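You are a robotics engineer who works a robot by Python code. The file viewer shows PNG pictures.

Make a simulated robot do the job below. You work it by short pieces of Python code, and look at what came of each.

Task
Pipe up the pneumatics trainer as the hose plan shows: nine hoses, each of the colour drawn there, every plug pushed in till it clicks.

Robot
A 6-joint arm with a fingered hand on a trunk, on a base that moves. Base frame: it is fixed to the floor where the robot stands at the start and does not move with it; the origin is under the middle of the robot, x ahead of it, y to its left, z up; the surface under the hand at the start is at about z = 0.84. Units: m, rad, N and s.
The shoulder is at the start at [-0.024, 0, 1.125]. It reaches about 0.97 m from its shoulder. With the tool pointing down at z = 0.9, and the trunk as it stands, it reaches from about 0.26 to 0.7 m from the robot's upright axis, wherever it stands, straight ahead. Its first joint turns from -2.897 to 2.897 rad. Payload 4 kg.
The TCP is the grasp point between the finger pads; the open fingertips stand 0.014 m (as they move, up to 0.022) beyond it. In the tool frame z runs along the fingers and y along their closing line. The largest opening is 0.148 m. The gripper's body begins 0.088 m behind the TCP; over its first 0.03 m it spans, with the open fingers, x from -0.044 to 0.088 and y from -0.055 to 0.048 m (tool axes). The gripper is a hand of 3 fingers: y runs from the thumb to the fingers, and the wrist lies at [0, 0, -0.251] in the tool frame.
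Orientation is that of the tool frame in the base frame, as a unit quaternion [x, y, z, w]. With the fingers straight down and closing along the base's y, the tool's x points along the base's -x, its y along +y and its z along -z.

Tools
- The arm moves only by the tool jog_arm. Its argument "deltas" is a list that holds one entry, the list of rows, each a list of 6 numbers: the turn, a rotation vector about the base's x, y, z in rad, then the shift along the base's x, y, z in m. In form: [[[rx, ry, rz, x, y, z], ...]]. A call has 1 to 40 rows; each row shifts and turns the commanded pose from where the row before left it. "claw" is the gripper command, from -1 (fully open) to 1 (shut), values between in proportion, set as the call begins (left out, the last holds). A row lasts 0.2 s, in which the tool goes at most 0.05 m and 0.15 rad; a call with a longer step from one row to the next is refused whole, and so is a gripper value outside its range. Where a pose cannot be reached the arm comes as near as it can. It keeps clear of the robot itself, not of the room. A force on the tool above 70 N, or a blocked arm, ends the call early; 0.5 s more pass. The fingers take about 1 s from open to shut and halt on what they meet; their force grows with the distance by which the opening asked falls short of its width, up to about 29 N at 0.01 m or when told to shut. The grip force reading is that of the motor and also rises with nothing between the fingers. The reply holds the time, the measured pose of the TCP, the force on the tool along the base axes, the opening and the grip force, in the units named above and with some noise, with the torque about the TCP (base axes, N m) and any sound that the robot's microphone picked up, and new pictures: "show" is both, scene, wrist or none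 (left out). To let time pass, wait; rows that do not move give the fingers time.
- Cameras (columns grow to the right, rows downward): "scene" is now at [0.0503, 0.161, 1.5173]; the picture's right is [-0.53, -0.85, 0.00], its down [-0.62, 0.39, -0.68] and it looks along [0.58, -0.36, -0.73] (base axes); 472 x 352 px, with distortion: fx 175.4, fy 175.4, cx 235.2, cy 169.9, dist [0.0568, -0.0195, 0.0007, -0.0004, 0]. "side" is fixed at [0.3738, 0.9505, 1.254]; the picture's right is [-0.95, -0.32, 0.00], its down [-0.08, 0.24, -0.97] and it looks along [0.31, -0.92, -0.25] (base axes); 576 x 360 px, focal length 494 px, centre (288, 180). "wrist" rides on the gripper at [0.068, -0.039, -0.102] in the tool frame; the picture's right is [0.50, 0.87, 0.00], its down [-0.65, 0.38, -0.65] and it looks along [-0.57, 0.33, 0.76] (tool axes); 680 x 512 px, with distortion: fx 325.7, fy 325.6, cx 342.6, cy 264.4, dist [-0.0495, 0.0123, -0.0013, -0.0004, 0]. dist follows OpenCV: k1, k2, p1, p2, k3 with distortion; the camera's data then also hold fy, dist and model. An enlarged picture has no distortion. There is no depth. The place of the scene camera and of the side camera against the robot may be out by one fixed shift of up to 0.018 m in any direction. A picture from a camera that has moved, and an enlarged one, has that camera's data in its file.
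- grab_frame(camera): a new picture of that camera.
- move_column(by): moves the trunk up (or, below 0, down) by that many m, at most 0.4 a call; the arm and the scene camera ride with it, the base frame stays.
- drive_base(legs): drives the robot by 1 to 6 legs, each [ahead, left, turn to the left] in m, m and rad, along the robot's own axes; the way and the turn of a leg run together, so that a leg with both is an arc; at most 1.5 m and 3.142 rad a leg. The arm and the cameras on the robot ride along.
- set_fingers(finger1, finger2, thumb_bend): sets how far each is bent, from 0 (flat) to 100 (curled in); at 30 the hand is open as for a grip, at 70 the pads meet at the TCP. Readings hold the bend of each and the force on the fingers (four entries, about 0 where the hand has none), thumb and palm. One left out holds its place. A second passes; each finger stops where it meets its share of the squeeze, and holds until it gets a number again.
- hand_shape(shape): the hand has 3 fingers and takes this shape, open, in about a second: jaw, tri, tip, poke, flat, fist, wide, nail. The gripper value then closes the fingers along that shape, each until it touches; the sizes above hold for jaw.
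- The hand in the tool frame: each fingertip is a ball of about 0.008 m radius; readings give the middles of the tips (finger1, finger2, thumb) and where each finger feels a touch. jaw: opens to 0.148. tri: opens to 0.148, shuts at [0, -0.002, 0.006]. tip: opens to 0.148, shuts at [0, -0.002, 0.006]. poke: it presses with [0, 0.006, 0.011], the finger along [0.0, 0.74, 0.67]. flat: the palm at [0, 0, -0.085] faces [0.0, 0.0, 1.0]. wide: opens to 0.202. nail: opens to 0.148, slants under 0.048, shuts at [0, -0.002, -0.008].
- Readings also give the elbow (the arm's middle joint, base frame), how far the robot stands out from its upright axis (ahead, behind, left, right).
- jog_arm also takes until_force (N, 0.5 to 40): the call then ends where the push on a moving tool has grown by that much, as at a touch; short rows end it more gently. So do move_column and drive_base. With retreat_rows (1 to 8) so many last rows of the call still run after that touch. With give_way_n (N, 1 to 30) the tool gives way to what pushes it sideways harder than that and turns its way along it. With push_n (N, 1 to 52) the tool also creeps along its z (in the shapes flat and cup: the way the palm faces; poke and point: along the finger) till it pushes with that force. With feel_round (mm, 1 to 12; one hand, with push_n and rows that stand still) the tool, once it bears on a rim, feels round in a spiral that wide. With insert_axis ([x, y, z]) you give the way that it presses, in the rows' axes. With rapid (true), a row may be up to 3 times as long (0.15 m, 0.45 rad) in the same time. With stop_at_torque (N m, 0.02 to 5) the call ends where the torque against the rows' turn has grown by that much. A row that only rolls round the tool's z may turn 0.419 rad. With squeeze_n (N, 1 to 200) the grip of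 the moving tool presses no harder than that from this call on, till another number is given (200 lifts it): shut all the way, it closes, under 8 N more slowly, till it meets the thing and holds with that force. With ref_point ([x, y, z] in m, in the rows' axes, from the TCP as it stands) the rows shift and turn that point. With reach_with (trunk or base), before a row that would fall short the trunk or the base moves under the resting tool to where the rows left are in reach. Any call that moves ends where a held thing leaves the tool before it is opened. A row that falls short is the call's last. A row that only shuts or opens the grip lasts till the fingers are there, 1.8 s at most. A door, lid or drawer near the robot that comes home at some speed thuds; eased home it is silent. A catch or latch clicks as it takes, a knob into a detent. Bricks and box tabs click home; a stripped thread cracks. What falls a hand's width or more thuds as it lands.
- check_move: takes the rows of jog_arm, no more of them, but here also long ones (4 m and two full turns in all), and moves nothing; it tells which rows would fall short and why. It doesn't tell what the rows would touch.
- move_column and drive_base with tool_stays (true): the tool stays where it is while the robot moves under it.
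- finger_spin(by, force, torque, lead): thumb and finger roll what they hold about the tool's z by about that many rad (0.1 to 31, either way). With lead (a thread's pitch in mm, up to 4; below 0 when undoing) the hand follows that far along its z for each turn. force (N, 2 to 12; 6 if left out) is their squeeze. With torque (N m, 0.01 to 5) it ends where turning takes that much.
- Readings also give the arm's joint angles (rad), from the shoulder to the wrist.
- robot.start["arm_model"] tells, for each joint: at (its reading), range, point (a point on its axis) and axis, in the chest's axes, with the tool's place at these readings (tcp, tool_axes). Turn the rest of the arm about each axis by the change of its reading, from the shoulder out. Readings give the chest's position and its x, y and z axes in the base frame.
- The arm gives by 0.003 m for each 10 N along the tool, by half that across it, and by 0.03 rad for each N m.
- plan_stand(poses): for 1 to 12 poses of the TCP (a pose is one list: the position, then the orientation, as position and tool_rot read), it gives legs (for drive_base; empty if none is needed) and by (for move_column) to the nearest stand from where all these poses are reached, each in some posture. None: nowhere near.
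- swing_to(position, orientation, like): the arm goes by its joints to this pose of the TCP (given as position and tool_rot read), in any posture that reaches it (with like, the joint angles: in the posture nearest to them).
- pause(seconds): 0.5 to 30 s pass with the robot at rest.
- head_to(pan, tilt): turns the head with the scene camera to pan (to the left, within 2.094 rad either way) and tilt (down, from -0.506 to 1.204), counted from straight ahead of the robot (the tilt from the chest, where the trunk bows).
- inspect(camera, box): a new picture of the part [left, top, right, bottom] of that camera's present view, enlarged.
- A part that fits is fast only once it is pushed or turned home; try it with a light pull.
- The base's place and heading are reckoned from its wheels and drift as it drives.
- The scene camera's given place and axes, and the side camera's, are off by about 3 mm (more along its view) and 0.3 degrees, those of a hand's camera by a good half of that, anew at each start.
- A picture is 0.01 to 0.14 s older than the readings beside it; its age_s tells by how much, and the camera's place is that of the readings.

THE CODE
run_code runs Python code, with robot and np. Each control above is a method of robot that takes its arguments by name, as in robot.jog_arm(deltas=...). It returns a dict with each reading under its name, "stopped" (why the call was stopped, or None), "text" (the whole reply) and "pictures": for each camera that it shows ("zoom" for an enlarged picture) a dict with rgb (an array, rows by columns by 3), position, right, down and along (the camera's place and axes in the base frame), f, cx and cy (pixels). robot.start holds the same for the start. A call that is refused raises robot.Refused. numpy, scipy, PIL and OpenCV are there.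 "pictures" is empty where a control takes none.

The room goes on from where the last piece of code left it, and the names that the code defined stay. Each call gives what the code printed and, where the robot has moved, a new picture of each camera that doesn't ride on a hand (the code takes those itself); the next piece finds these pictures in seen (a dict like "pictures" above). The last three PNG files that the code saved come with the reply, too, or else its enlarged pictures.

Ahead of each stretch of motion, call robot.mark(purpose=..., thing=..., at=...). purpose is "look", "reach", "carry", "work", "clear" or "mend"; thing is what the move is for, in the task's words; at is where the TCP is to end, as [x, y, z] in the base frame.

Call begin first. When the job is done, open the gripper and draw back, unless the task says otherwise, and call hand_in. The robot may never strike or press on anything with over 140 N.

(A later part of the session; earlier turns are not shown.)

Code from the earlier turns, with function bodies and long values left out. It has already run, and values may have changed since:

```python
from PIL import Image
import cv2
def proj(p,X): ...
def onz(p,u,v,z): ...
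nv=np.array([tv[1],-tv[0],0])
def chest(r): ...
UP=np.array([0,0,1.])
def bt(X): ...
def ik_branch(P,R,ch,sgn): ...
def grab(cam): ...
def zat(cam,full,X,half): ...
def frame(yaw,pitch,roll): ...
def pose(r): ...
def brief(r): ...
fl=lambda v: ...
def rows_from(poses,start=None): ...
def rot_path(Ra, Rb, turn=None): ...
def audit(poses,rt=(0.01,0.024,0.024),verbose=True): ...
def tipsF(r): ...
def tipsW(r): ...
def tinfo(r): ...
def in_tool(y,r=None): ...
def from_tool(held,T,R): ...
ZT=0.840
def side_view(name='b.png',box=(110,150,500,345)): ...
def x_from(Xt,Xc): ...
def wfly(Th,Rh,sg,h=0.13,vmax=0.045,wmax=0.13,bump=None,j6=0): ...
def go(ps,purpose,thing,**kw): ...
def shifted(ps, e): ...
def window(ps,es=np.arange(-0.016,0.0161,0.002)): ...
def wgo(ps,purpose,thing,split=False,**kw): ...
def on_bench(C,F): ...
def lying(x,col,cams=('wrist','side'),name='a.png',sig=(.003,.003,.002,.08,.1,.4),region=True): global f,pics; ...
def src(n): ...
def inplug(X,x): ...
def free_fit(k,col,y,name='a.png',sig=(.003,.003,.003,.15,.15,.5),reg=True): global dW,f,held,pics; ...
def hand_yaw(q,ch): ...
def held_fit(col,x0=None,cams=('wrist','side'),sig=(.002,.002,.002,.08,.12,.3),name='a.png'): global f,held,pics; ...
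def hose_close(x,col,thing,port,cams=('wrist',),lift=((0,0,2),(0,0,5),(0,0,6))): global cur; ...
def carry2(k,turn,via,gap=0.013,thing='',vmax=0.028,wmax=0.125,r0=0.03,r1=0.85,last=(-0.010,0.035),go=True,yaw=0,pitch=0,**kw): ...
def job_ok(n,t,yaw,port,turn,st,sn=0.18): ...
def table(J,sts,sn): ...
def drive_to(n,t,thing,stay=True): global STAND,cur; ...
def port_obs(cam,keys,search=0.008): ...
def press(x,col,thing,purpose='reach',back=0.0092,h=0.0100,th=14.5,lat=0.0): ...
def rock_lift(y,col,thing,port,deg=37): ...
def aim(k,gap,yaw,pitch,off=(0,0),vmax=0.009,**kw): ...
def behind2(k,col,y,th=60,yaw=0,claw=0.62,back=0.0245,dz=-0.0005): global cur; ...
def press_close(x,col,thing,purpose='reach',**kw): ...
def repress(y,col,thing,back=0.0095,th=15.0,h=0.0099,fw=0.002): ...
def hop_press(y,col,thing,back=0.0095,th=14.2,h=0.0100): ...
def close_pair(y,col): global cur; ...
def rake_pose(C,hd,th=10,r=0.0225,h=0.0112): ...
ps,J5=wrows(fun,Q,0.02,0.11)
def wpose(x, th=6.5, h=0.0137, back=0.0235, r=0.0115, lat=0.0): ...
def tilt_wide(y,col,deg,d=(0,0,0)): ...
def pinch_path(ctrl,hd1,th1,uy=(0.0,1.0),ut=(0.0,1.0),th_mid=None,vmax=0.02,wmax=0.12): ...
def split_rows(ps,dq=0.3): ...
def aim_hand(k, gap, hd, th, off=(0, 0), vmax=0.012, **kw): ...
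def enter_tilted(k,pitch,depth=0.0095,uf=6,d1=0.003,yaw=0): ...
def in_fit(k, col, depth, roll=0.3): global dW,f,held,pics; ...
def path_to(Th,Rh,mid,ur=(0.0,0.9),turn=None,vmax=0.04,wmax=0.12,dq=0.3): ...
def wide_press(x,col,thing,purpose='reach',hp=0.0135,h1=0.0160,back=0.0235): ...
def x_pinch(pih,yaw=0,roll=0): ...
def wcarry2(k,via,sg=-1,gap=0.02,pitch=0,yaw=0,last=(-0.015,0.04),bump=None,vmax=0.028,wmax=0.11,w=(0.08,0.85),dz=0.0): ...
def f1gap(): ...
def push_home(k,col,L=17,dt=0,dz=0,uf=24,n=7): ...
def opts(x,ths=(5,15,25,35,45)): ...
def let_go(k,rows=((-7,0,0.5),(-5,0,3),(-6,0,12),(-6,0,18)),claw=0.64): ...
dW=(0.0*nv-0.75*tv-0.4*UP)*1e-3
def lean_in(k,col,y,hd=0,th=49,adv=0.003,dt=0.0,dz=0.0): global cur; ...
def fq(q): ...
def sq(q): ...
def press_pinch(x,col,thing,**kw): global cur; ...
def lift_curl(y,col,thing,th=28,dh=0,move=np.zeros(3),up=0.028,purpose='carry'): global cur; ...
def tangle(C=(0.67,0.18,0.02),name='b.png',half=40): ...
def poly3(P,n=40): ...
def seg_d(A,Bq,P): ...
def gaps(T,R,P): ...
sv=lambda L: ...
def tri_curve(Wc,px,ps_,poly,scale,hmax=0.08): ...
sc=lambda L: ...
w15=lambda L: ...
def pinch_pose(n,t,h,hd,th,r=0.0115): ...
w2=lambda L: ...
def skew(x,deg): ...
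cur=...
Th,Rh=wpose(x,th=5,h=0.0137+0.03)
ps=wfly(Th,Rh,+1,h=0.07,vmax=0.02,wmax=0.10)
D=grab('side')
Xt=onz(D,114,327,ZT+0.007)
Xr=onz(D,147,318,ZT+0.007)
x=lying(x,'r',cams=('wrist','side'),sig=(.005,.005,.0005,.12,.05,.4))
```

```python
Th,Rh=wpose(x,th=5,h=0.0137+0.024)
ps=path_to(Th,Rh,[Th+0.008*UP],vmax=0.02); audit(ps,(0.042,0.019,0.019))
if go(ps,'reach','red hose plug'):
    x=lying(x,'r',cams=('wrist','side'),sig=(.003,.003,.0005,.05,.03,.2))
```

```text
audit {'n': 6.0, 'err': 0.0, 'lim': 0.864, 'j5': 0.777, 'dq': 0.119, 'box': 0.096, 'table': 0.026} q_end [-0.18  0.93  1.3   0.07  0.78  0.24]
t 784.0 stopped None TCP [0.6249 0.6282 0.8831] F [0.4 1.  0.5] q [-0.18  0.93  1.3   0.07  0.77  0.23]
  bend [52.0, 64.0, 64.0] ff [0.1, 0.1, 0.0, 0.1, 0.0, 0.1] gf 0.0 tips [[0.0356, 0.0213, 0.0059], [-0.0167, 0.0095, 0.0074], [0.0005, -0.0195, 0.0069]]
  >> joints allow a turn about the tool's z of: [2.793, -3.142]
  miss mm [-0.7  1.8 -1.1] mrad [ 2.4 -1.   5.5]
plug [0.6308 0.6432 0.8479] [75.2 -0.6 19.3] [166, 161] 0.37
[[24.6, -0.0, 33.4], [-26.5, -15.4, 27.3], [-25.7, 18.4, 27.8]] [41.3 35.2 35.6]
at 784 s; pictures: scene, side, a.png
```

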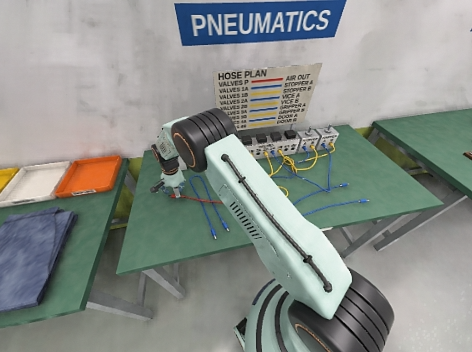

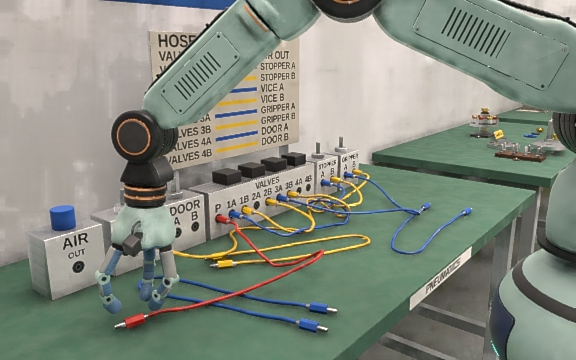

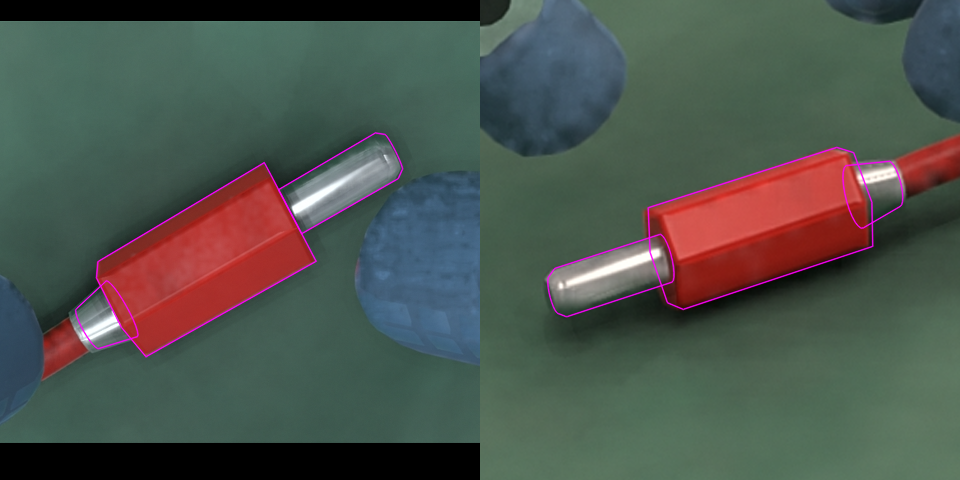

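```python
y,ok=press_pinch(x,'r','red hose plug'); print(ok)
```

```text
tilt 2.9 [[23.7, -0.2, 16.0], [-27.4, -16.1, 11.9], [-27.0, 17.6, 12.4]]
audit {'n': 5.0, 'err': 0.0, 'lim': 1.066, 'j5': 0.774, 'dq': 0.02, 'box': 0.129, 'table': 0.002} q_end [-0.19  0.99  1.25  0.03  0.79  0.26]
t 785.4 stopped None TCP [0.6252 0.626  0.8612] F [-0.8 -0.1  2.9] q [-0.19  0.99  1.25  0.03  0.79  0.26]
  bend [52.0, 64.0, 64.0] ff [2.6, 0.1, 0.1, 0.0, 0.0, 0.0] gf 1.2 tips [[0.0356, 0.0213, 0.0059], [-0.0167, 0.0095, 0.0074], [0.0005, -0.0195, 0.0069]]
  >> touch: [[0.0361, 0.0197, 0.0146], -, -]
  >> joints allow a turn about the tool's z of: [2.618, -3.142]
  miss mm [-0.6  0.2  1.4] mrad [ 2.6 -4.3 -3.3]
  touch f1 [41.1  1.  14.6] h 9.1
plug [0.6295 0.6429 0.8497] [ 71.5 -12.1  -2.8] [132] 0.17
[[24.8, -0.9, 6.8], [-25.2, -19.9, 2.6], [-26.9, 13.8, 3.1]] [16.5 12.4 12.8]
pitched [[22.8, -0.9, 11.8], [-25.2, -19.9, -2.7], [-26.9, 13.8, -2.6]]
CHECK [-26.0336  -3.0724  -2.6576] -3.3525563636430666
False
at 786 s; pictures: scene, side, a.png
```

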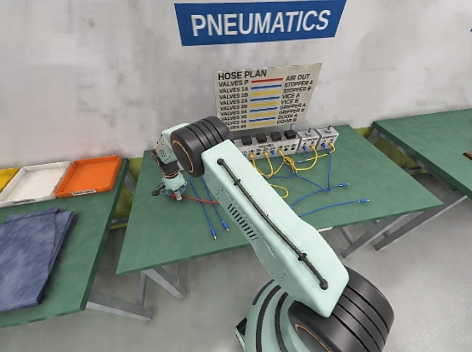

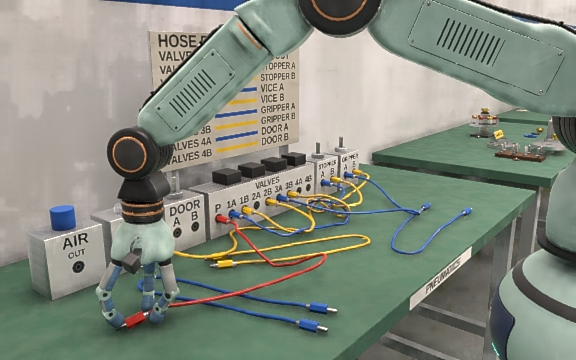

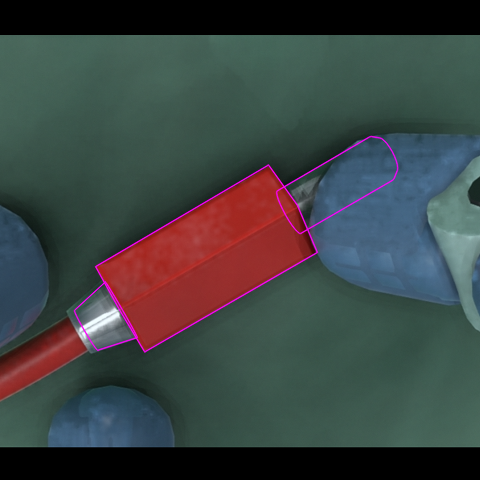

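```python
cur=robot.set_fingers(finger2=70,thumb_bend=70); brief(cur); print(tipsF(cur).round(1).tolist())
y=held_fit('r',x0=y,cams=('wrist','side'),sig=(.002,.002,.001,.06,.06,.3),name='b.png')
```

```text
t 787.4 stopped None TCP [0.6252 0.6257 0.861 ] F [-0.7  0.2  3.5] q [-0.19  0.99  1.25  0.03  0.79  0.26]
  bend [52.0, 68.0, 70.0] ff [2.8, 0.0, 0.0, 0.0, 0.2, 0.0] gf 1.0 tips [[0.0348, 0.0205, 0.0056], [-0.0093, 0.0059, 0.0076], [-0.0004, -0.0089, 0.0074]]
  >> mean force: [0.08, 0.03, 1.72]
  >> touch: [[0.0346, 0.0209, 0.0147], -, -]
[[40.4, -0.4, 5.6], [-5.1, -9.8, 7.6], [-4.8, 7.5, 7.4]]
plug [0.6336 0.6421 0.8495] [ 78.1 -12.7  10.3] [119, 120] 0.36
tips [[21.7, -0.0, 13.8], [-22.0, -7.0, -0.6], [-20.8, 10.2, -0.3]] pitch in hand 74.1 yaw 3.0
at 788 s; pictures: scene, side, b.png
```

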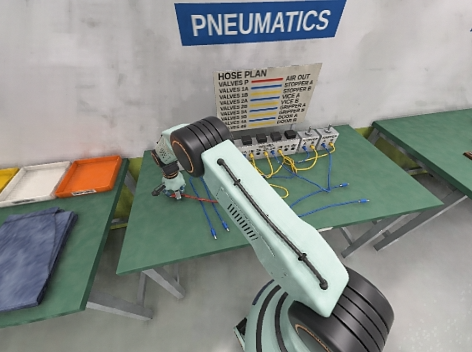

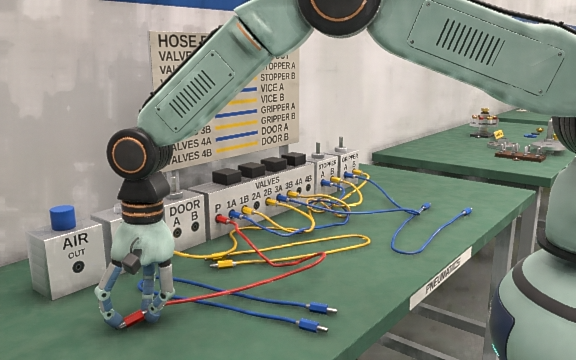

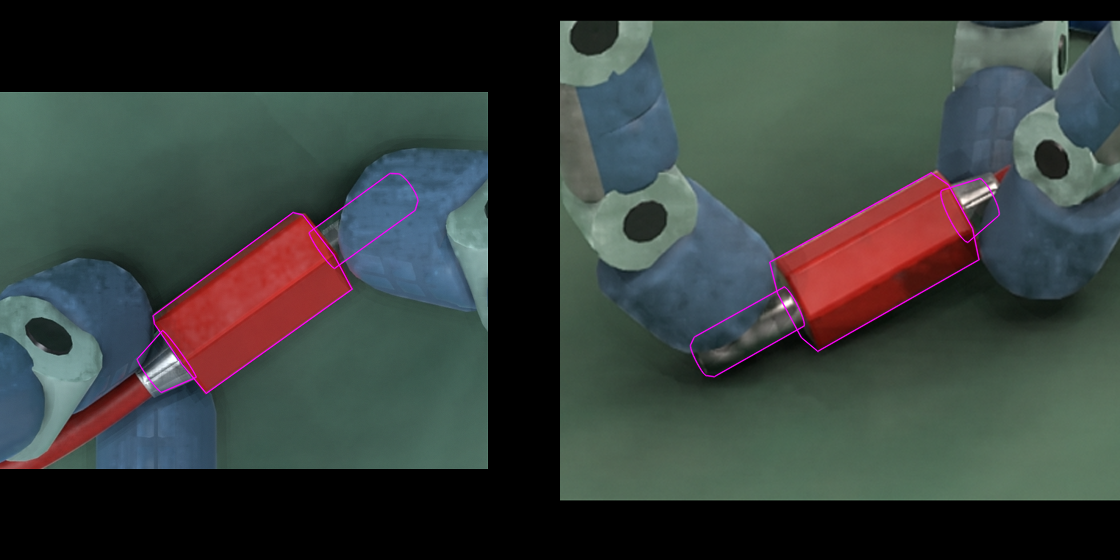

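```python
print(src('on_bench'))
y2=held_fit('r',x0=y,cams=('wrist',),sig=(.002,.002,.001,.06,.08,.3),name='a.png')
y3=lying(y,'r',cams=('wrist',),sig=(.002,.002,.001,.06,.08,.3),name='c.png')
F=frame(y3[3],y3[4],0); print([(F.T@(t-y3[:3])*1e3).round(1).tolist() for t in tipsW(cur)])
q=zat('side',grab('side'),tipsW(cur)[1:].mean(0),30); im=cv2.resize(q['rgb'],None,fx=2,fy=2,interpolation=cv2.INTER_CUBIC)
for t_ in tipsW(cur):
    uv=proj(q,t_[None])[0]*2; r_=q['f']*2*0.008/((t_-q['position'])@q['along']); cv2.circle(im,(int(uv[0]),int(uv[1])),int(r_),(255,0,255),1)
Image.fromarray(im).save('b.png')
```

```text
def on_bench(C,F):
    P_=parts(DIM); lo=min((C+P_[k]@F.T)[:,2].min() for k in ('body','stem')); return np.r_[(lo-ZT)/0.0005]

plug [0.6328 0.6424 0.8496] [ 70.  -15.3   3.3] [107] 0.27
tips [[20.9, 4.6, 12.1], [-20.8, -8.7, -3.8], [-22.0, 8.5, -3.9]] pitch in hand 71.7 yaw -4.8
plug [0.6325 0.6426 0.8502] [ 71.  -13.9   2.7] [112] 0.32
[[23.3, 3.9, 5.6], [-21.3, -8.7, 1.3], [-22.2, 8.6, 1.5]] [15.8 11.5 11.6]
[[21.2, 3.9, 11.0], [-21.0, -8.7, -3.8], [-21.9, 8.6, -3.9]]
at 790 s; pictures: a.png, c.png, b.png
```

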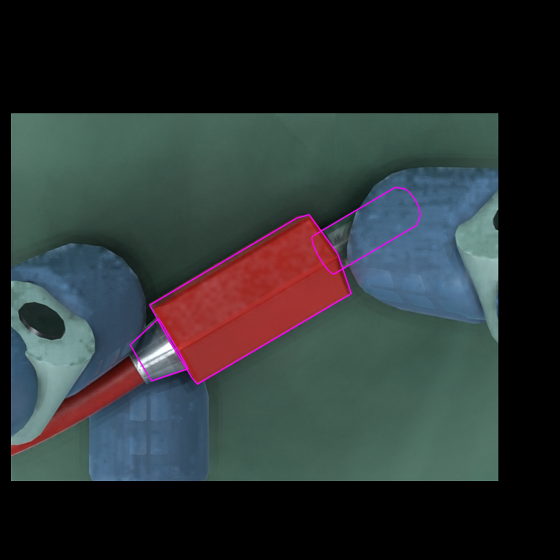

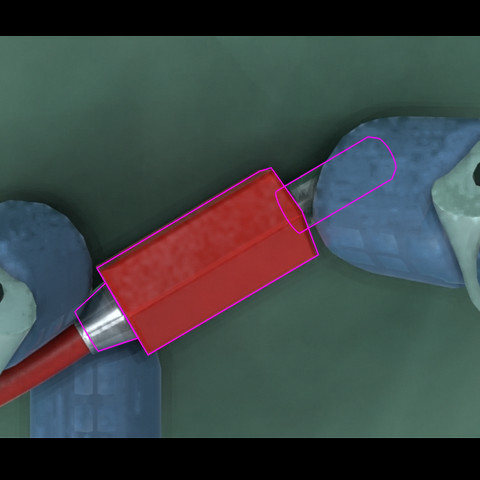

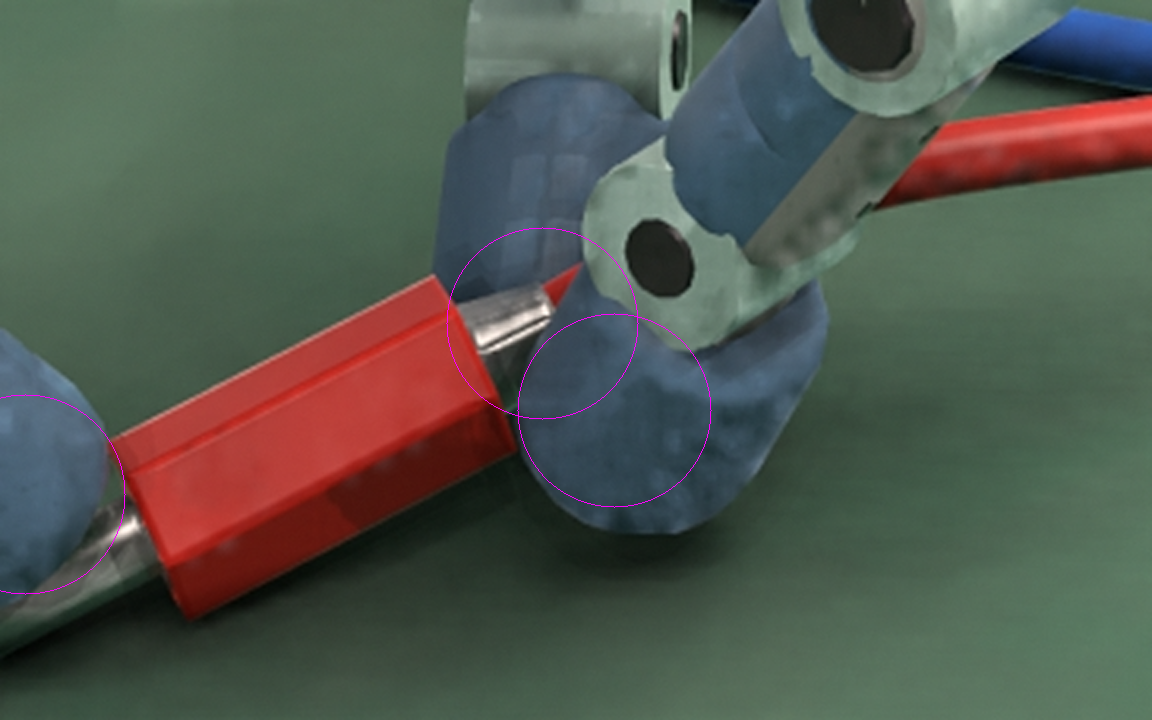

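```python
robot.mark(purpose='mend',thing='red plug: seat the pinch on the hose end',at=fl(pose(cur)[0]+0.001*UP))
cur=robot.set_fingers(finger2=65,thumb_bend=65); brief(cur); print(tipsF(cur).round(1).tolist())
y=lying(y3,'r',cams=('wrist',),sig=(.002,.002,.0005,.05,.04,.2))
F=frame(y[3],y[4],0); print([(F.T@(t-y[:3])*1e3).round(1).tolist() for t in tipsW(cur)])
```

```text
t 790.9 stopped None TCP [0.6251 0.6255 0.8588] F [ 0.2 -0.7 -0.7] q [-0.19  0.99  1.25  0.03  0.79  0.26]
  bend [51.0, 65.0, 65.0] ff [0.2, 0.0, 0.1, 0.0, 0.0, 0.1] gf 0.3 tips [[0.037, 0.0243, 0.0053], [-0.0144, 0.0078, 0.0062], [-0.0003, -0.0172, 0.0061]]
  >> mean force: [0.23, 0.18, 1.55]
[[44.2, -2.5, 5.3], [-8.6, -14.0, 6.2], [-8.9, 14.7, 6.1]]
plug [0.6303 0.6386 0.8479] [69.4 -5.5 -0. ] [139] 0.23
[[31.7, 2.0, 8.2], [-19.6, -14.5, 4.7], [-22.7, 14.1, 4.6]] [16.1 12.6 12.5]
[[30.7, 2.0, 11.2], [-20.0, -14.5, 2.8], [-23.1, 14.1, 2.4]]
at 792 s; pictures: scene, side, a.png
```

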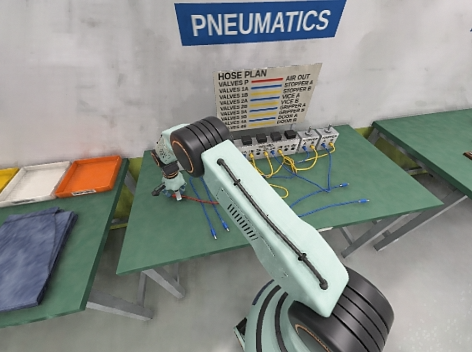

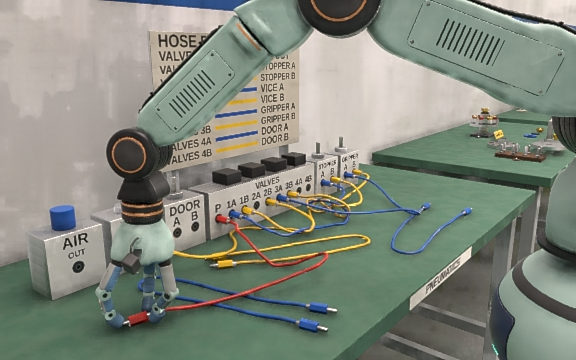

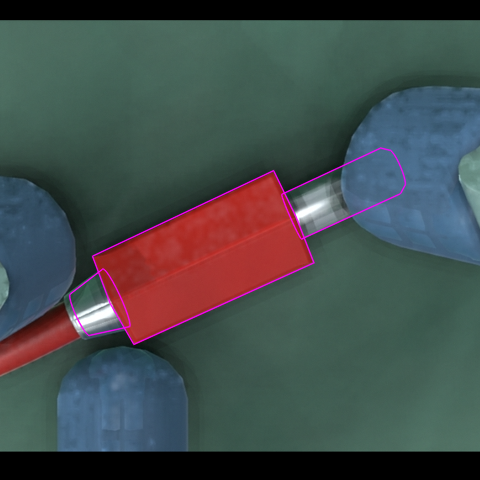

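```python
def repress(x,col,thing,hp=0.0135,h1=0.0160,back=0.025,up=0.008,purpose='mend'):
    w=tipsF(cur); th=np.degrees(np.arcsin((h1-hp+(w[0,2]-6)*1e-3)/((w[0,0]+5.75)*1e-3))); Tg,Rg=wpose(x,th=th,h=hp,back=back,lat=-0.5e-3*w[0,1]); Ta,Ra=pose(cur); rp=rot_path(Ra,Rg)
    print('tilt',round(th,1),[inplug(Tg+Rg@np.array(t),x).tolist() for t in cur['fingertips']])
    ps=[(Ta+up*UP,rp(0.3)),(Tg+up*UP,Rg),(Tg+0.55*up*UP,Rg),(Tg+0.2*up*UP,Rg),(Tg,Rg)]; audit(ps,(0.042,0.019,0.019))
    if not go(ps,purpose,thing): return x
    tinfo(cur); x=x.copy(); x[4]=-0.21; x[2]=ZT+0.0098; y=lying(x,col,cams=('wrist',),sig=(.002,.002,.0005,.05,.04,.2)); F=frame(y[3],y[4],0); print('pitched',np.array([F.T@(t-y[:3])*1e3 for t in tipsW(cur)]).round(1).tolist()); return y
y=repress(y,'r','red plug: seat the pinch on the hose end',hp=0.0132,h1=0.0150)
```

```text
tilt 1.3 [[24.9, -1.3, 15.0], [-27.8, -12.7, 12.9], [-28.1, 16.0, 13.0]]
audit {'n': 5.0, 'err': 0.0, 'lim': 1.067, 'j5': 0.806, 'dq': 0.08, 'box': 0.131, 'table': 0.002} q_end [-0.19  0.99  1.26 -0.    0.81  0.38]
t 793.2 stopped None TCP [0.6221 0.621  0.86  ] F [-0.3 -1.   3.5] q [-0.19  0.99  1.25  0.    0.81  0.38]
  bend [52.0, 65.0, 65.0] ff [2.4, 0.0, 0.1, 0.1, 0.1, 0.0] gf 1.3 tips [[0.0358, 0.0218, 0.0054], [-0.0144, 0.0078, 0.0062], [-0.0003, -0.0172, 0.0061]]
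  >> touch: [[0.0355, 0.0236, 0.0143], -, -]
  >> joints allow a turn about the tool's z of: [2.618, -3.316]
  miss mm [-0.2  0.1  0.7] mrad [2.4 3.7 0.3]
  touch f1 [42.5 -2.7 14.3] h 8.5
plug [0.6309 0.6356 0.8504] [ 67.5 -14.2   0.4] [131] 0.24
[[25.9, 2.0, 7.3], [-24.0, -12.8, 5.3], [-25.3, 15.9, 5.4]] [17.7 15.7 15.9]
pitched [[23.3, 2.0, 13.4], [-24.6, -12.8, -0.8], [-25.9, 15.9, -0.9]]
at 794 s; pictures: scene, side, a.png
```

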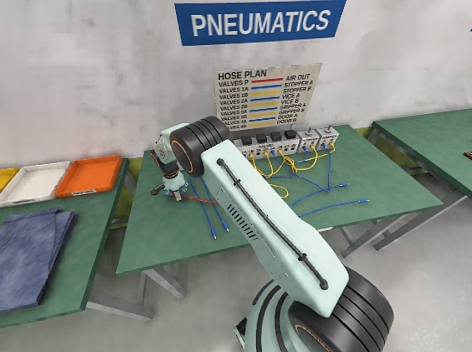

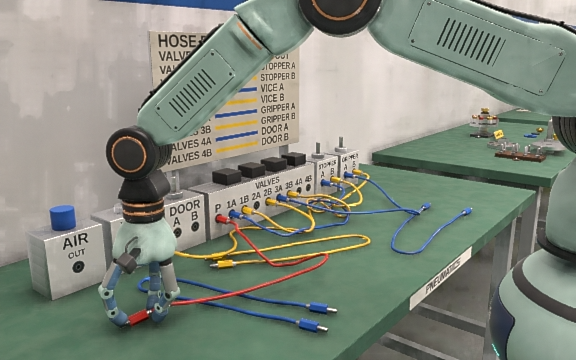

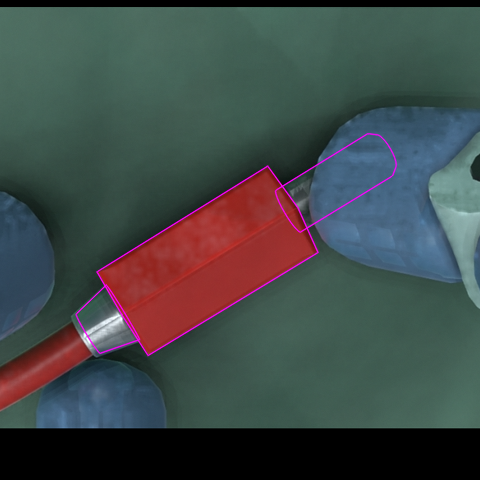

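```python
for i in range(2):
    y2=held_fit('r',x0=y,cams=('wrist',),sig=(.001,.001,.002,.03,.05,.2),name='a.png'); print(((tipsW(cur)[:,2]-ZT)*1e3).round(1),round((y2[2]-ZT)*1e3,1))
```

```text
plug [0.6309 0.6355 0.8504] [ 67.5 -14.2  -0.2] [131] 0.25
tips [[23.5, 2.1, 13.8], [-24.4, -12.7, -0.5], [-25.8, 16.0, -0.6]] pitch in hand 74.4 yaw -2.0
[18.  15.9 16.1] 10.4
plug [0.6309 0.6355 0.8504] [ 67.6 -14.1  -0.2] [131] 0.26
tips [[23.5, 2.0, 13.7], [-24.5, -12.7, -0.4], [-25.8, 16.0, -0.6]] pitch in hand 74.5 yaw -2.0
[18.  15.9 16.1] 10.4
at 794 s; pictures: a.png
```

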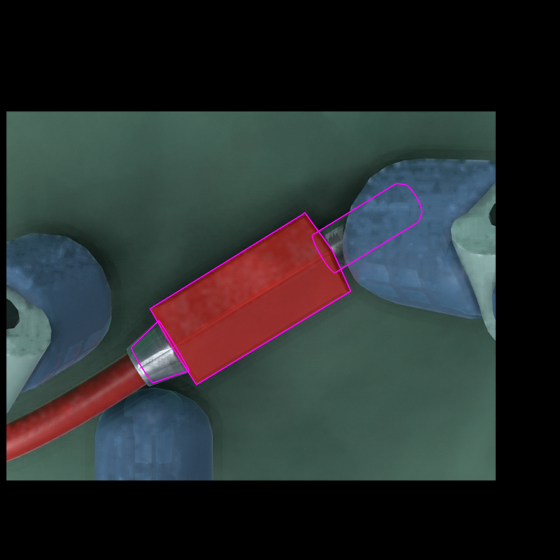

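```python
cur=robot.set_fingers(finger2=70,thumb_bend=70); brief(cur); print(tipsF(cur).round(1).tolist())
y=held_fit('r',x0=y2,cams=('wrist',),sig=(.002,.002,.001,.06,.06,.3),name='b.png')
```

```text
t 794.9 stopped None TCP [0.6229 0.6213 0.8618] F [-0.5  0.4  5.2] q [-0.19  0.99  1.25  0.    0.82  0.38]
  bend [51.0, 67.0, 70.0] ff [3.1, 0.0, 0.1, 0.1, 0.0, 0.0] gf 2.0 tips [[0.0373, 0.0213, 0.0061], [-0.0108, 0.0058, 0.007], [0.0005, -0.0105, 0.0069]]
  >> mean force: [-0.33, -0.26, 3.52]
  >> touch: [[0.0365, 0.0245, 0.0155], -, -]
[[43.0, 0.2, 6.1], [-6.5, -10.4, 7.0], [-4.8, 9.3, 6.9]]
plug [0.6308 0.6359 0.8502] [ 67.4 -13.   -0.5] [127] 0.16
tips [[23.8, 3.0, 12.7], [-23.5, -9.4, -0.2], [-22.6, 10.4, 0.2]] pitch in hand 75.8 yaw -2.1
at 795 s; pictures: scene, side, b.png
```

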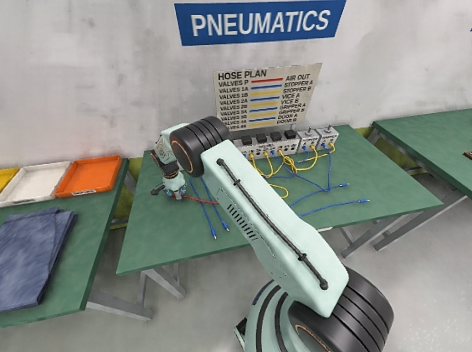

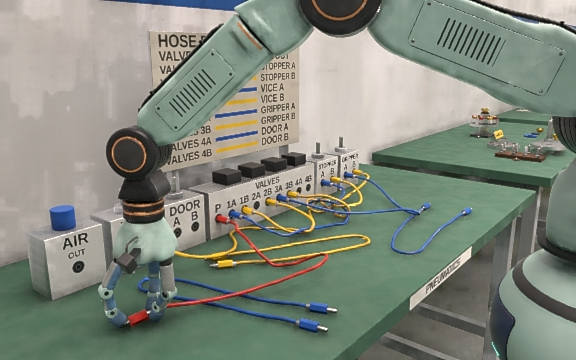

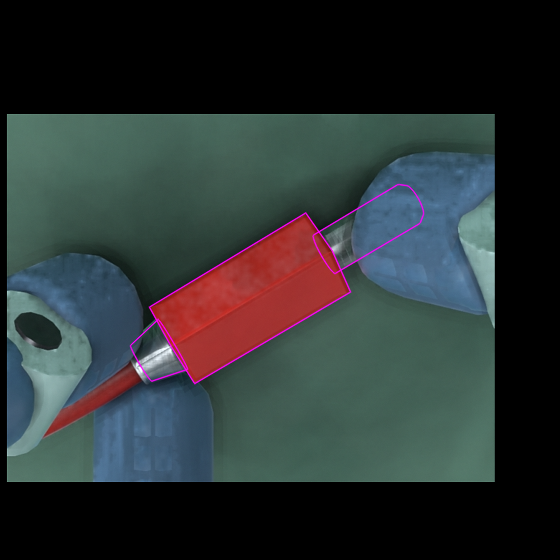

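```python
y=lift_curl(y,'r','red hose plug to AIR OUT',th=24,dh=0,up=0.022)
```

```text
audit {'n': 6.0, 'err': 0.0, 'lim': 0.942, 'j5': 0.406, 'dq': 0.197, 'box': 0.136, 'table': 0.008} q_end [-0.09  0.82  1.62  0.74  0.41 -0.35]
t 797.2 stopped None TCP [0.6215 0.6189 0.8834] F [0.  0.  0.1] q [-0.09  0.83  1.62  0.73  0.4  -0.33]
  bend [52.0, 67.0, 70.0] ff [0.0, 0.0, 0.1, 0.1, 0.0, 0.0] gf 0.0 tips [[0.0362, 0.0217, 0.0056], [-0.0108, 0.0058, 0.007], [0.0005, -0.0105, 0.0069]]
  >> joints allow a turn about the tool's z of: [3.316, -2.618]
  miss mm [-0.6  1.2 -2.6] mrad [-5.8 -2.6 -4.4]
t 798.5 stopped None TCP [0.6215 0.6189 0.8834] F [-0.1  0.7 -0.3] q [-0.09  0.83  1.62  0.73  0.4  -0.33]
  bend [57.0, 67.0, 70.0] ff [1.0, 0.0, 0.0, 0.0, 0.0, 0.1] gf 0.5 tips [[0.0273, 0.0158, 0.0076], [-0.0096, 0.0068, 0.0067], [0.0005, -0.0105, 0.0069]]
  >> mean force: [-0.17, -0.01, -0.13]
  >> touch: [[0.0266, 0.0159, 0.0171], -, -]
[[31.5, -0.0, 7.6], [-4.9, -10.7, 6.7], [-4.8, 9.3, 6.9]]
plug [0.6314 0.6394 0.8731] [67.3  0.9  2. ] [106] 0.24
tips [[10.6, 1.7, 16.5], [-23.4, -9.0, 3.2], [-23.2, 11.0, 3.0]] pitch in hand 67.2 yaw 0.0
at 799 s; pictures: scene, side, a.png
```

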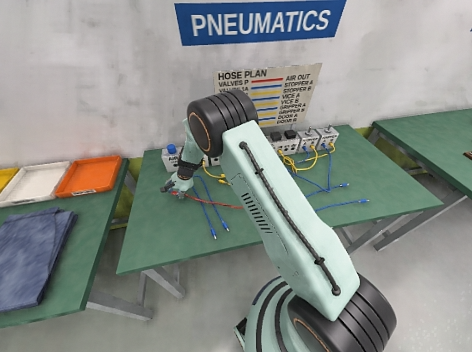

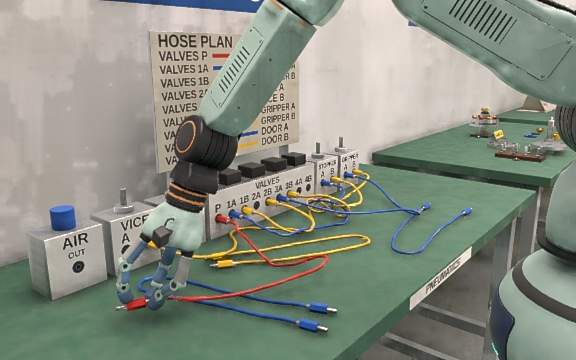

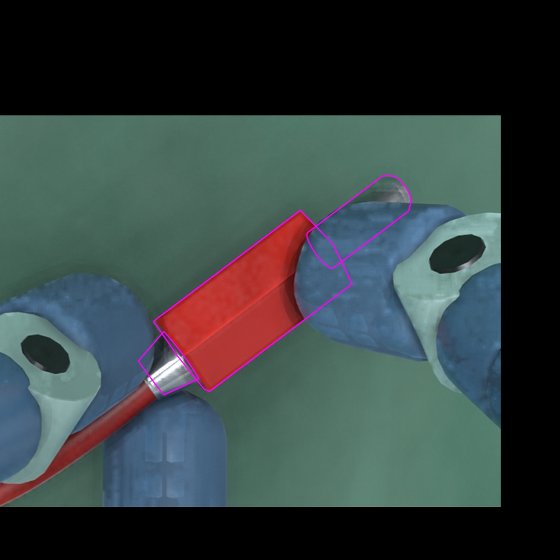

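```python
y=held_fit('r',x0=y,cams=('wrist','side'),sig=(.002,.002,.002,.06,.1,.3)); print(tipsF(cur).round(1).tolist())
held=in_tool(x_pinch(61,yaw=0))
ps=wcarry2('AIR',[(0.64,0.66,0.895)],sg=-1,pitch=12,yaw=3,gap=0.024,dz=0.005,last=(-0.04,0.012),vmax=0.014,wmax=0.085)
print(J5.round(2)); print(window(ps,np.arange(-0.044,0.0441,0.004)))
```

```text
plug [0.6302 0.6384 0.8743] [66.2 -0.7  2.4] [90, 135] 0.37
tips [[11.6, 1.1, 15.6], [-21.8, -10.2, 1.4], [-22.0, 9.8, 1.2]] pitch in hand 65.7 yaw -1.0
[[31.5, -0.0, 7.6], [-4.9, -10.7, 6.7], [-4.8, 9.3, 6.9]]
q [-0.09  0.82  1.62  0.73  0.4  -0.33] -> [-0.25  0.97  1.45  1.62 -0.37 -0.15] margin [0.87 3.  ] rows 18 clear [0.039 0.027]
   [0.634 0.643 0.879] [67. -5. -0.] 0.141
   [0.651 0.647 0.887] [54. -1.  1.] 0.136
   [0.669 0.646 0.89 ] [41.  2.  1.] 0.118
   [0.686 0.643 0.892] [29.  6. -4.] 0.103
   [0.708 0.639 0.891] [15.  9. -4.] 0.082
   [0.739 0.634 0.887] [ 4. 11. -0.] 0.051
   [0.752 0.634 0.884] [ 3. 12.  0.] 0.039
[ 0.4   0.35  0.32  0.28  0.25  0.19  0.12  0.04 -0.05 -0.13 -0.2  -0.25 -0.28 -0.32 -0.35 -0.37 -0.37 -0.37]
############......##...
(12, np.float64(-0.021999999999999978))
at 799 s; pictures: scene, side, a.png
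```

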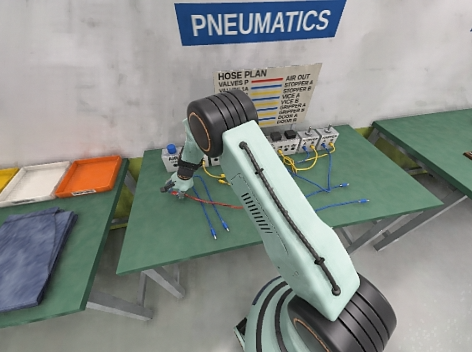

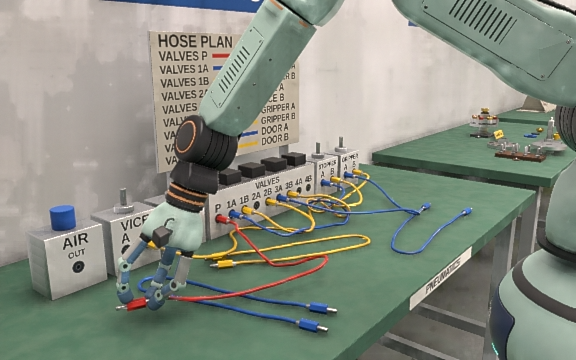

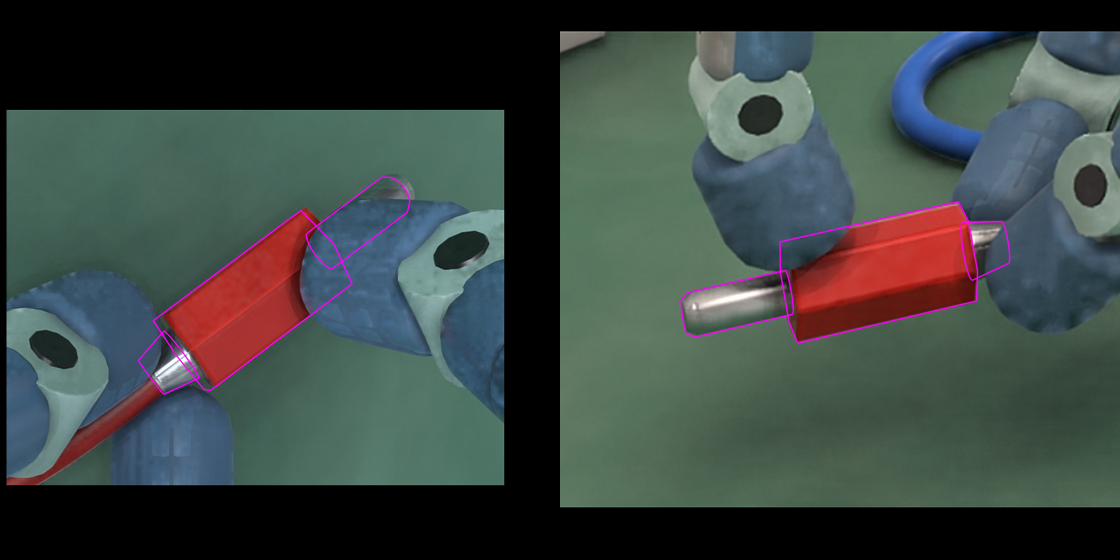

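```python
Te,Re=ps[-1]
extra=[pinch_pose(0.73,0.634,0.045,h_,t_) for h_,t_ in ((0,46),(-3,50),(-6,54))]
print([ik_branch(*p,chest(cur),1).round(2) for p in extra])
es=np.arange(-0.044,0.0441,0.004)
print(''.join('#' if 'every row' in robot.check_move(deltas=[rows_from(shifted(ps,e)+extra)])['text'] else '.' for e in es))
print(robot.check_move(deltas=[rows_from(shifted(ps,0.012)+extra)])['text'][:400])
```

```text
[array([-0.28,  0.97,  1.47, -1.71,  0.46, -3.04]), array([-0.31,  0.99,  1.48, -1.79,  0.56, -2.91]), array([-0.33,  1.02,  1.47, -1.83,  0.66, -2.82])]
############......##...
would fall short: row 10 (row 10: the arm can't take that pose from this posture; short by 0.003 m and 0.07 rad; another posture of the arm reaches the last pose; with reach_with the robot looks for a place from which the rows are in reach)
fingertips at the last pose, as now bent (base frame): [[0.928, 0.32, 0.914], [0.904, 0.32, 0.885], [0.913, 0.338, 0.885]]
at 799 s; pictures: scene, side
```

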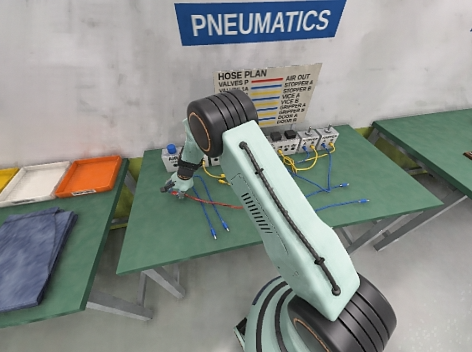

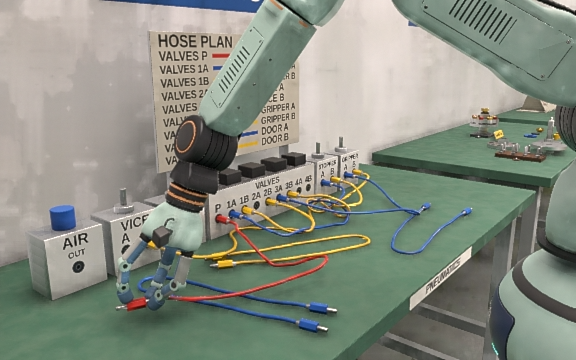

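```python
if wgo(ps,'carry','red hose plug to AIR OUT'):
    print(tipsF(cur).round(1).tolist())
    y=free_fit('AIR','r',from_tool(held,*pose(cur))); print(dW*1e3)
    Image.fromarray(grab('wrist')['rgb']).save('b.png')
```

```text
############......##...
t 802.5 stopped None TCP [0.7286 0.6306 0.8862] F [-0.2 -0.3  0.1] q [-0.25  0.96  1.45  1.6  -0.36 -0.12]
  bend [57.0, 67.0, 70.0] ff [2.2, 0.1, 0.0, 0.1, 0.0, 0.1] gf 2.1 tips [[0.0268, 0.0156, 0.0072], [-0.0096, 0.0068, 0.0067], [0.0005, -0.0105, 0.0069]]
  >> touch: [[0.0266, 0.0171, 0.0169], -, -]
  >> joints allow a turn about the tool's z of: [3.142, -2.793]
  miss mm [-0.5 -2.6 -0.1] mrad [ 4.1 -2.6 -0.6]
[[31.0, -0.1, 7.2], [-4.9, -10.7, 6.7], [-4.8, 9.3, 6.9]]
  wrist reg [-0.4  0.1 -0.9] [('AIR', np.float64(10.96), 72)]
   side reg [0. 0. 0.] 1
plug [0.7522 0.6314 0.8826] [ 3.4 17.6 -4.2] [100, 35] 0.38
tip vs port [-24.2  -2.1   6.8]
tips [[10.5, 0.7, 15.7], [-22.7, -9.6, 1.7], [-22.4, 10.4, 1.6]]
[-0.3303  0.2032 -0.9121]
at 803 s; pictures: scene, side, a.png, b.png
```

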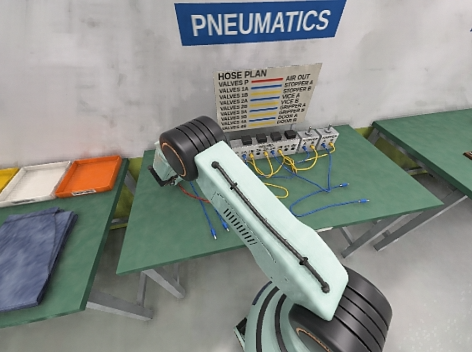

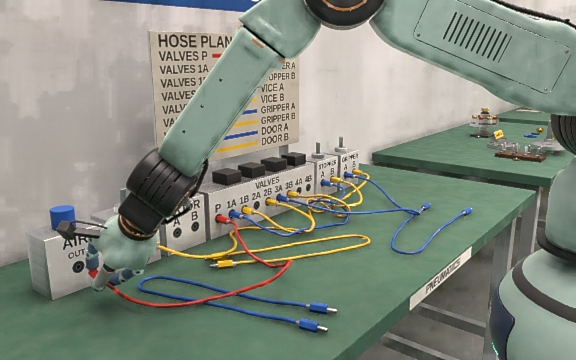

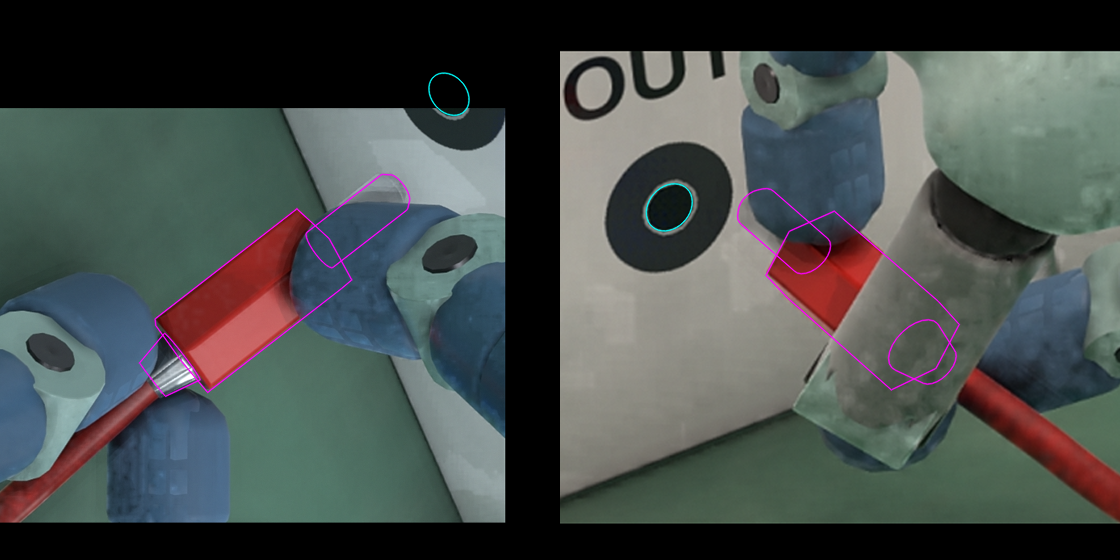

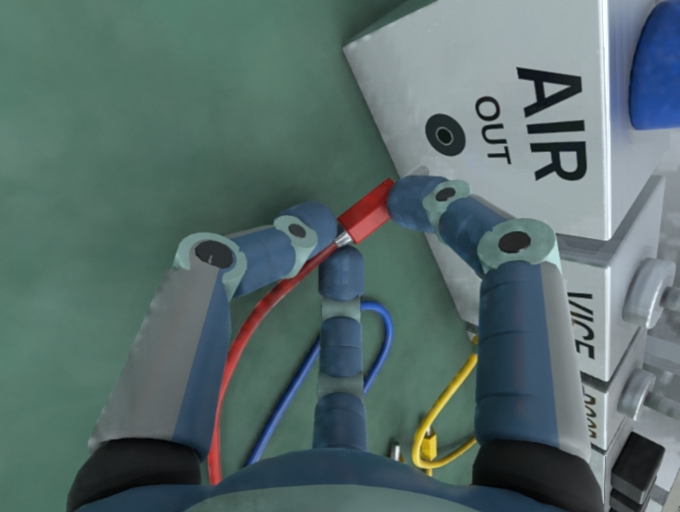

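```python
robot.mark(purpose='carry',thing='red hose plug to AIR OUT',at=fl(pose(cur)[0]+0.018*nv))
if aim('AIR',0.006,2,13,off=(0,-0.0005),box=-0.01):
    y=free_fit('AIR','r',from_tool(held,*pose(cur))); print(dW*1e3,f1gap())
```

```text
audit {'n': 4.0, 'err': 0.0, 'lim': 0.786, 'j5': 0.365, 'dq': 0.187, 'box': 0.025, 'table': 0.021} q_end [-0.23  1.02  1.3   2.08 -0.39 -0.61]
t 803.6 stopped None TCP [0.7472 0.6348 0.8817] F [ 0.   0.  -0.3] q [-0.23  1.01  1.31  2.05 -0.38 -0.58]
  bend [57.0, 67.0, 70.0] ff [2.2, 0.0, 0.1, 0.0, 0.0, 0.1] gf 0.2 tips [[0.0268, 0.0156, 0.0072], [-0.0096, 0.0068, 0.0067], [0.0005, -0.0105, 0.0069]]
  >> touch: [[0.026, 0.0172, 0.0171], -, -]
  >> joints allow a turn about the tool's z of: [3.491, -2.443]
  miss mm [-0.4  0.4 -1.8] mrad [ 0.9 -6.2  6.3]
  wrist reg [ 0.5 -0.1  0.6] [('AIR', np.float64(11.07), 51)]
   side reg [0. 0. 0.] 1
plug [0.77   0.6348 0.8764] [ 3.  14.4  2. ] [113, 25] 0.33
tip vs port [-6.   1.1 -1. ]
tips [[10.7, 0.6, 16.3], [-22.9, -9.3, 3.1], [-22.3, 10.7, 2.9]]
[ 0.4872 -0.2521  0.5751] [np.float64(13.2), np.float64(13.4)]
at 804 s; pictures: scene, side, a.png
```

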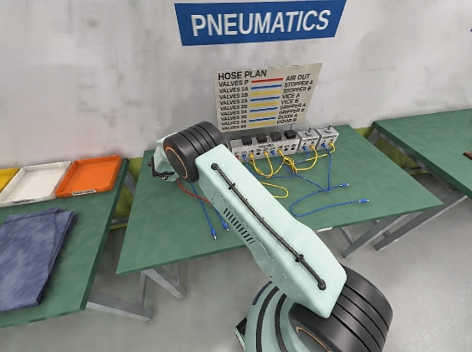

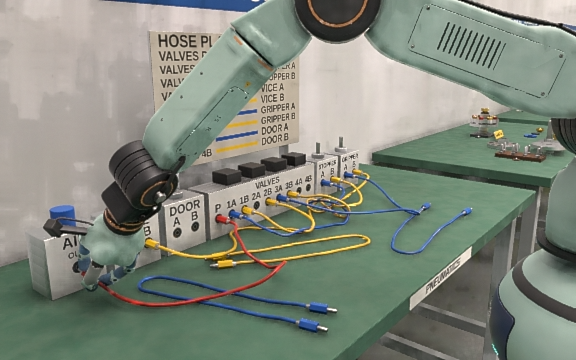

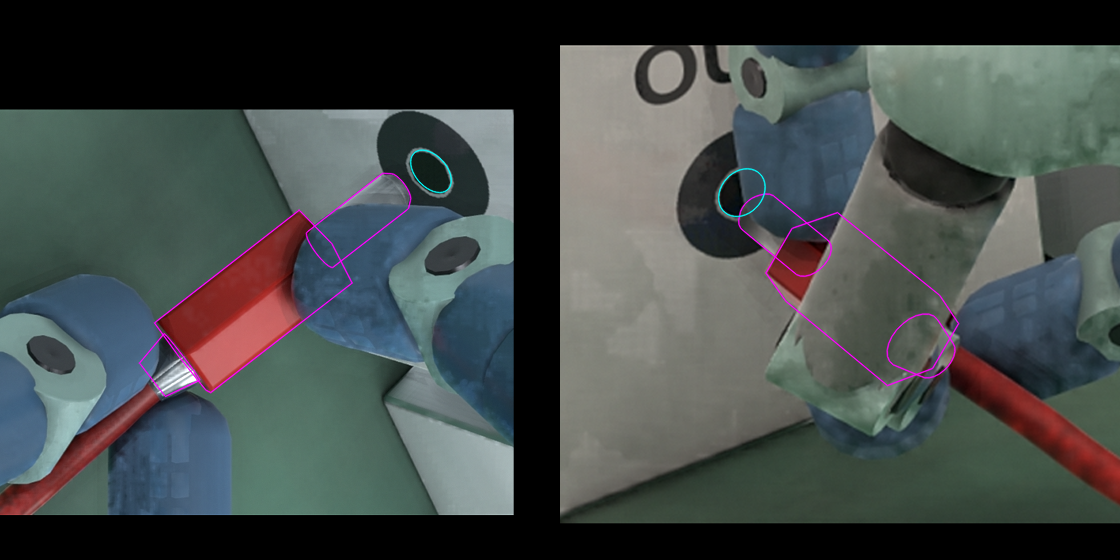

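```python
enter_tilted('AIR',13.5,depth=0.007,uf=6,d1=0.003,yaw=2)
y=in_fit('AIR','r',0.006,roll=y[5]%1.047); print(f1gap())
```

```text
audit {'n': 8.0, 'err': 0.0, 'lim': 0.643, 'j5': 0.392, 'dq': 0.056, 'box': 0.012, 'table': 0.023} q_end [-0.22  1.02  1.23  2.22 -0.42 -0.75]
side [  0.      -1.7516 -12.0496]
t 805.7 stopped None TCP [0.7588 0.6375 0.8962] F [-3.9 -0.6  0.1] q [-0.22  1.02  1.24  2.23 -0.42 -0.76]
  bend [60.0, 67.0, 70.0] ff [0.0, 0.1, 0.0, 0.0, 0.0, 0.0] gf 0.1 tips [[0.0231, 0.0134, 0.0065], [-0.0099, 0.0059, 0.0074], [0.0005, -0.0105, 0.0069]]
  >> joints allow a turn about the tool's z of: [3.665, -2.269]
  miss mm [-0.6  1.   0.6] mrad [0.2 3.4 1.9]
[[26.7, -0.1, 6.5], [-5.6, -10.1, 7.4], [-4.8, 9.3, 6.9]]
   side reg [0. 0. 0.] 0
plug [0.7809 0.6346 0.8854] [-0.2 -0.8  9. ] [94, 4] 0.35
depth 6.0 tips in plug [[3.3, 2.2, 23.5], [-22.2, -8.2, 3.8], [-22.2, 11.2, 4.8]] tilt [-0.2 -0.8]
[np.float64(4.3), np.float64(4.5)]
at 806 s; pictures: scene, side, a.png
```

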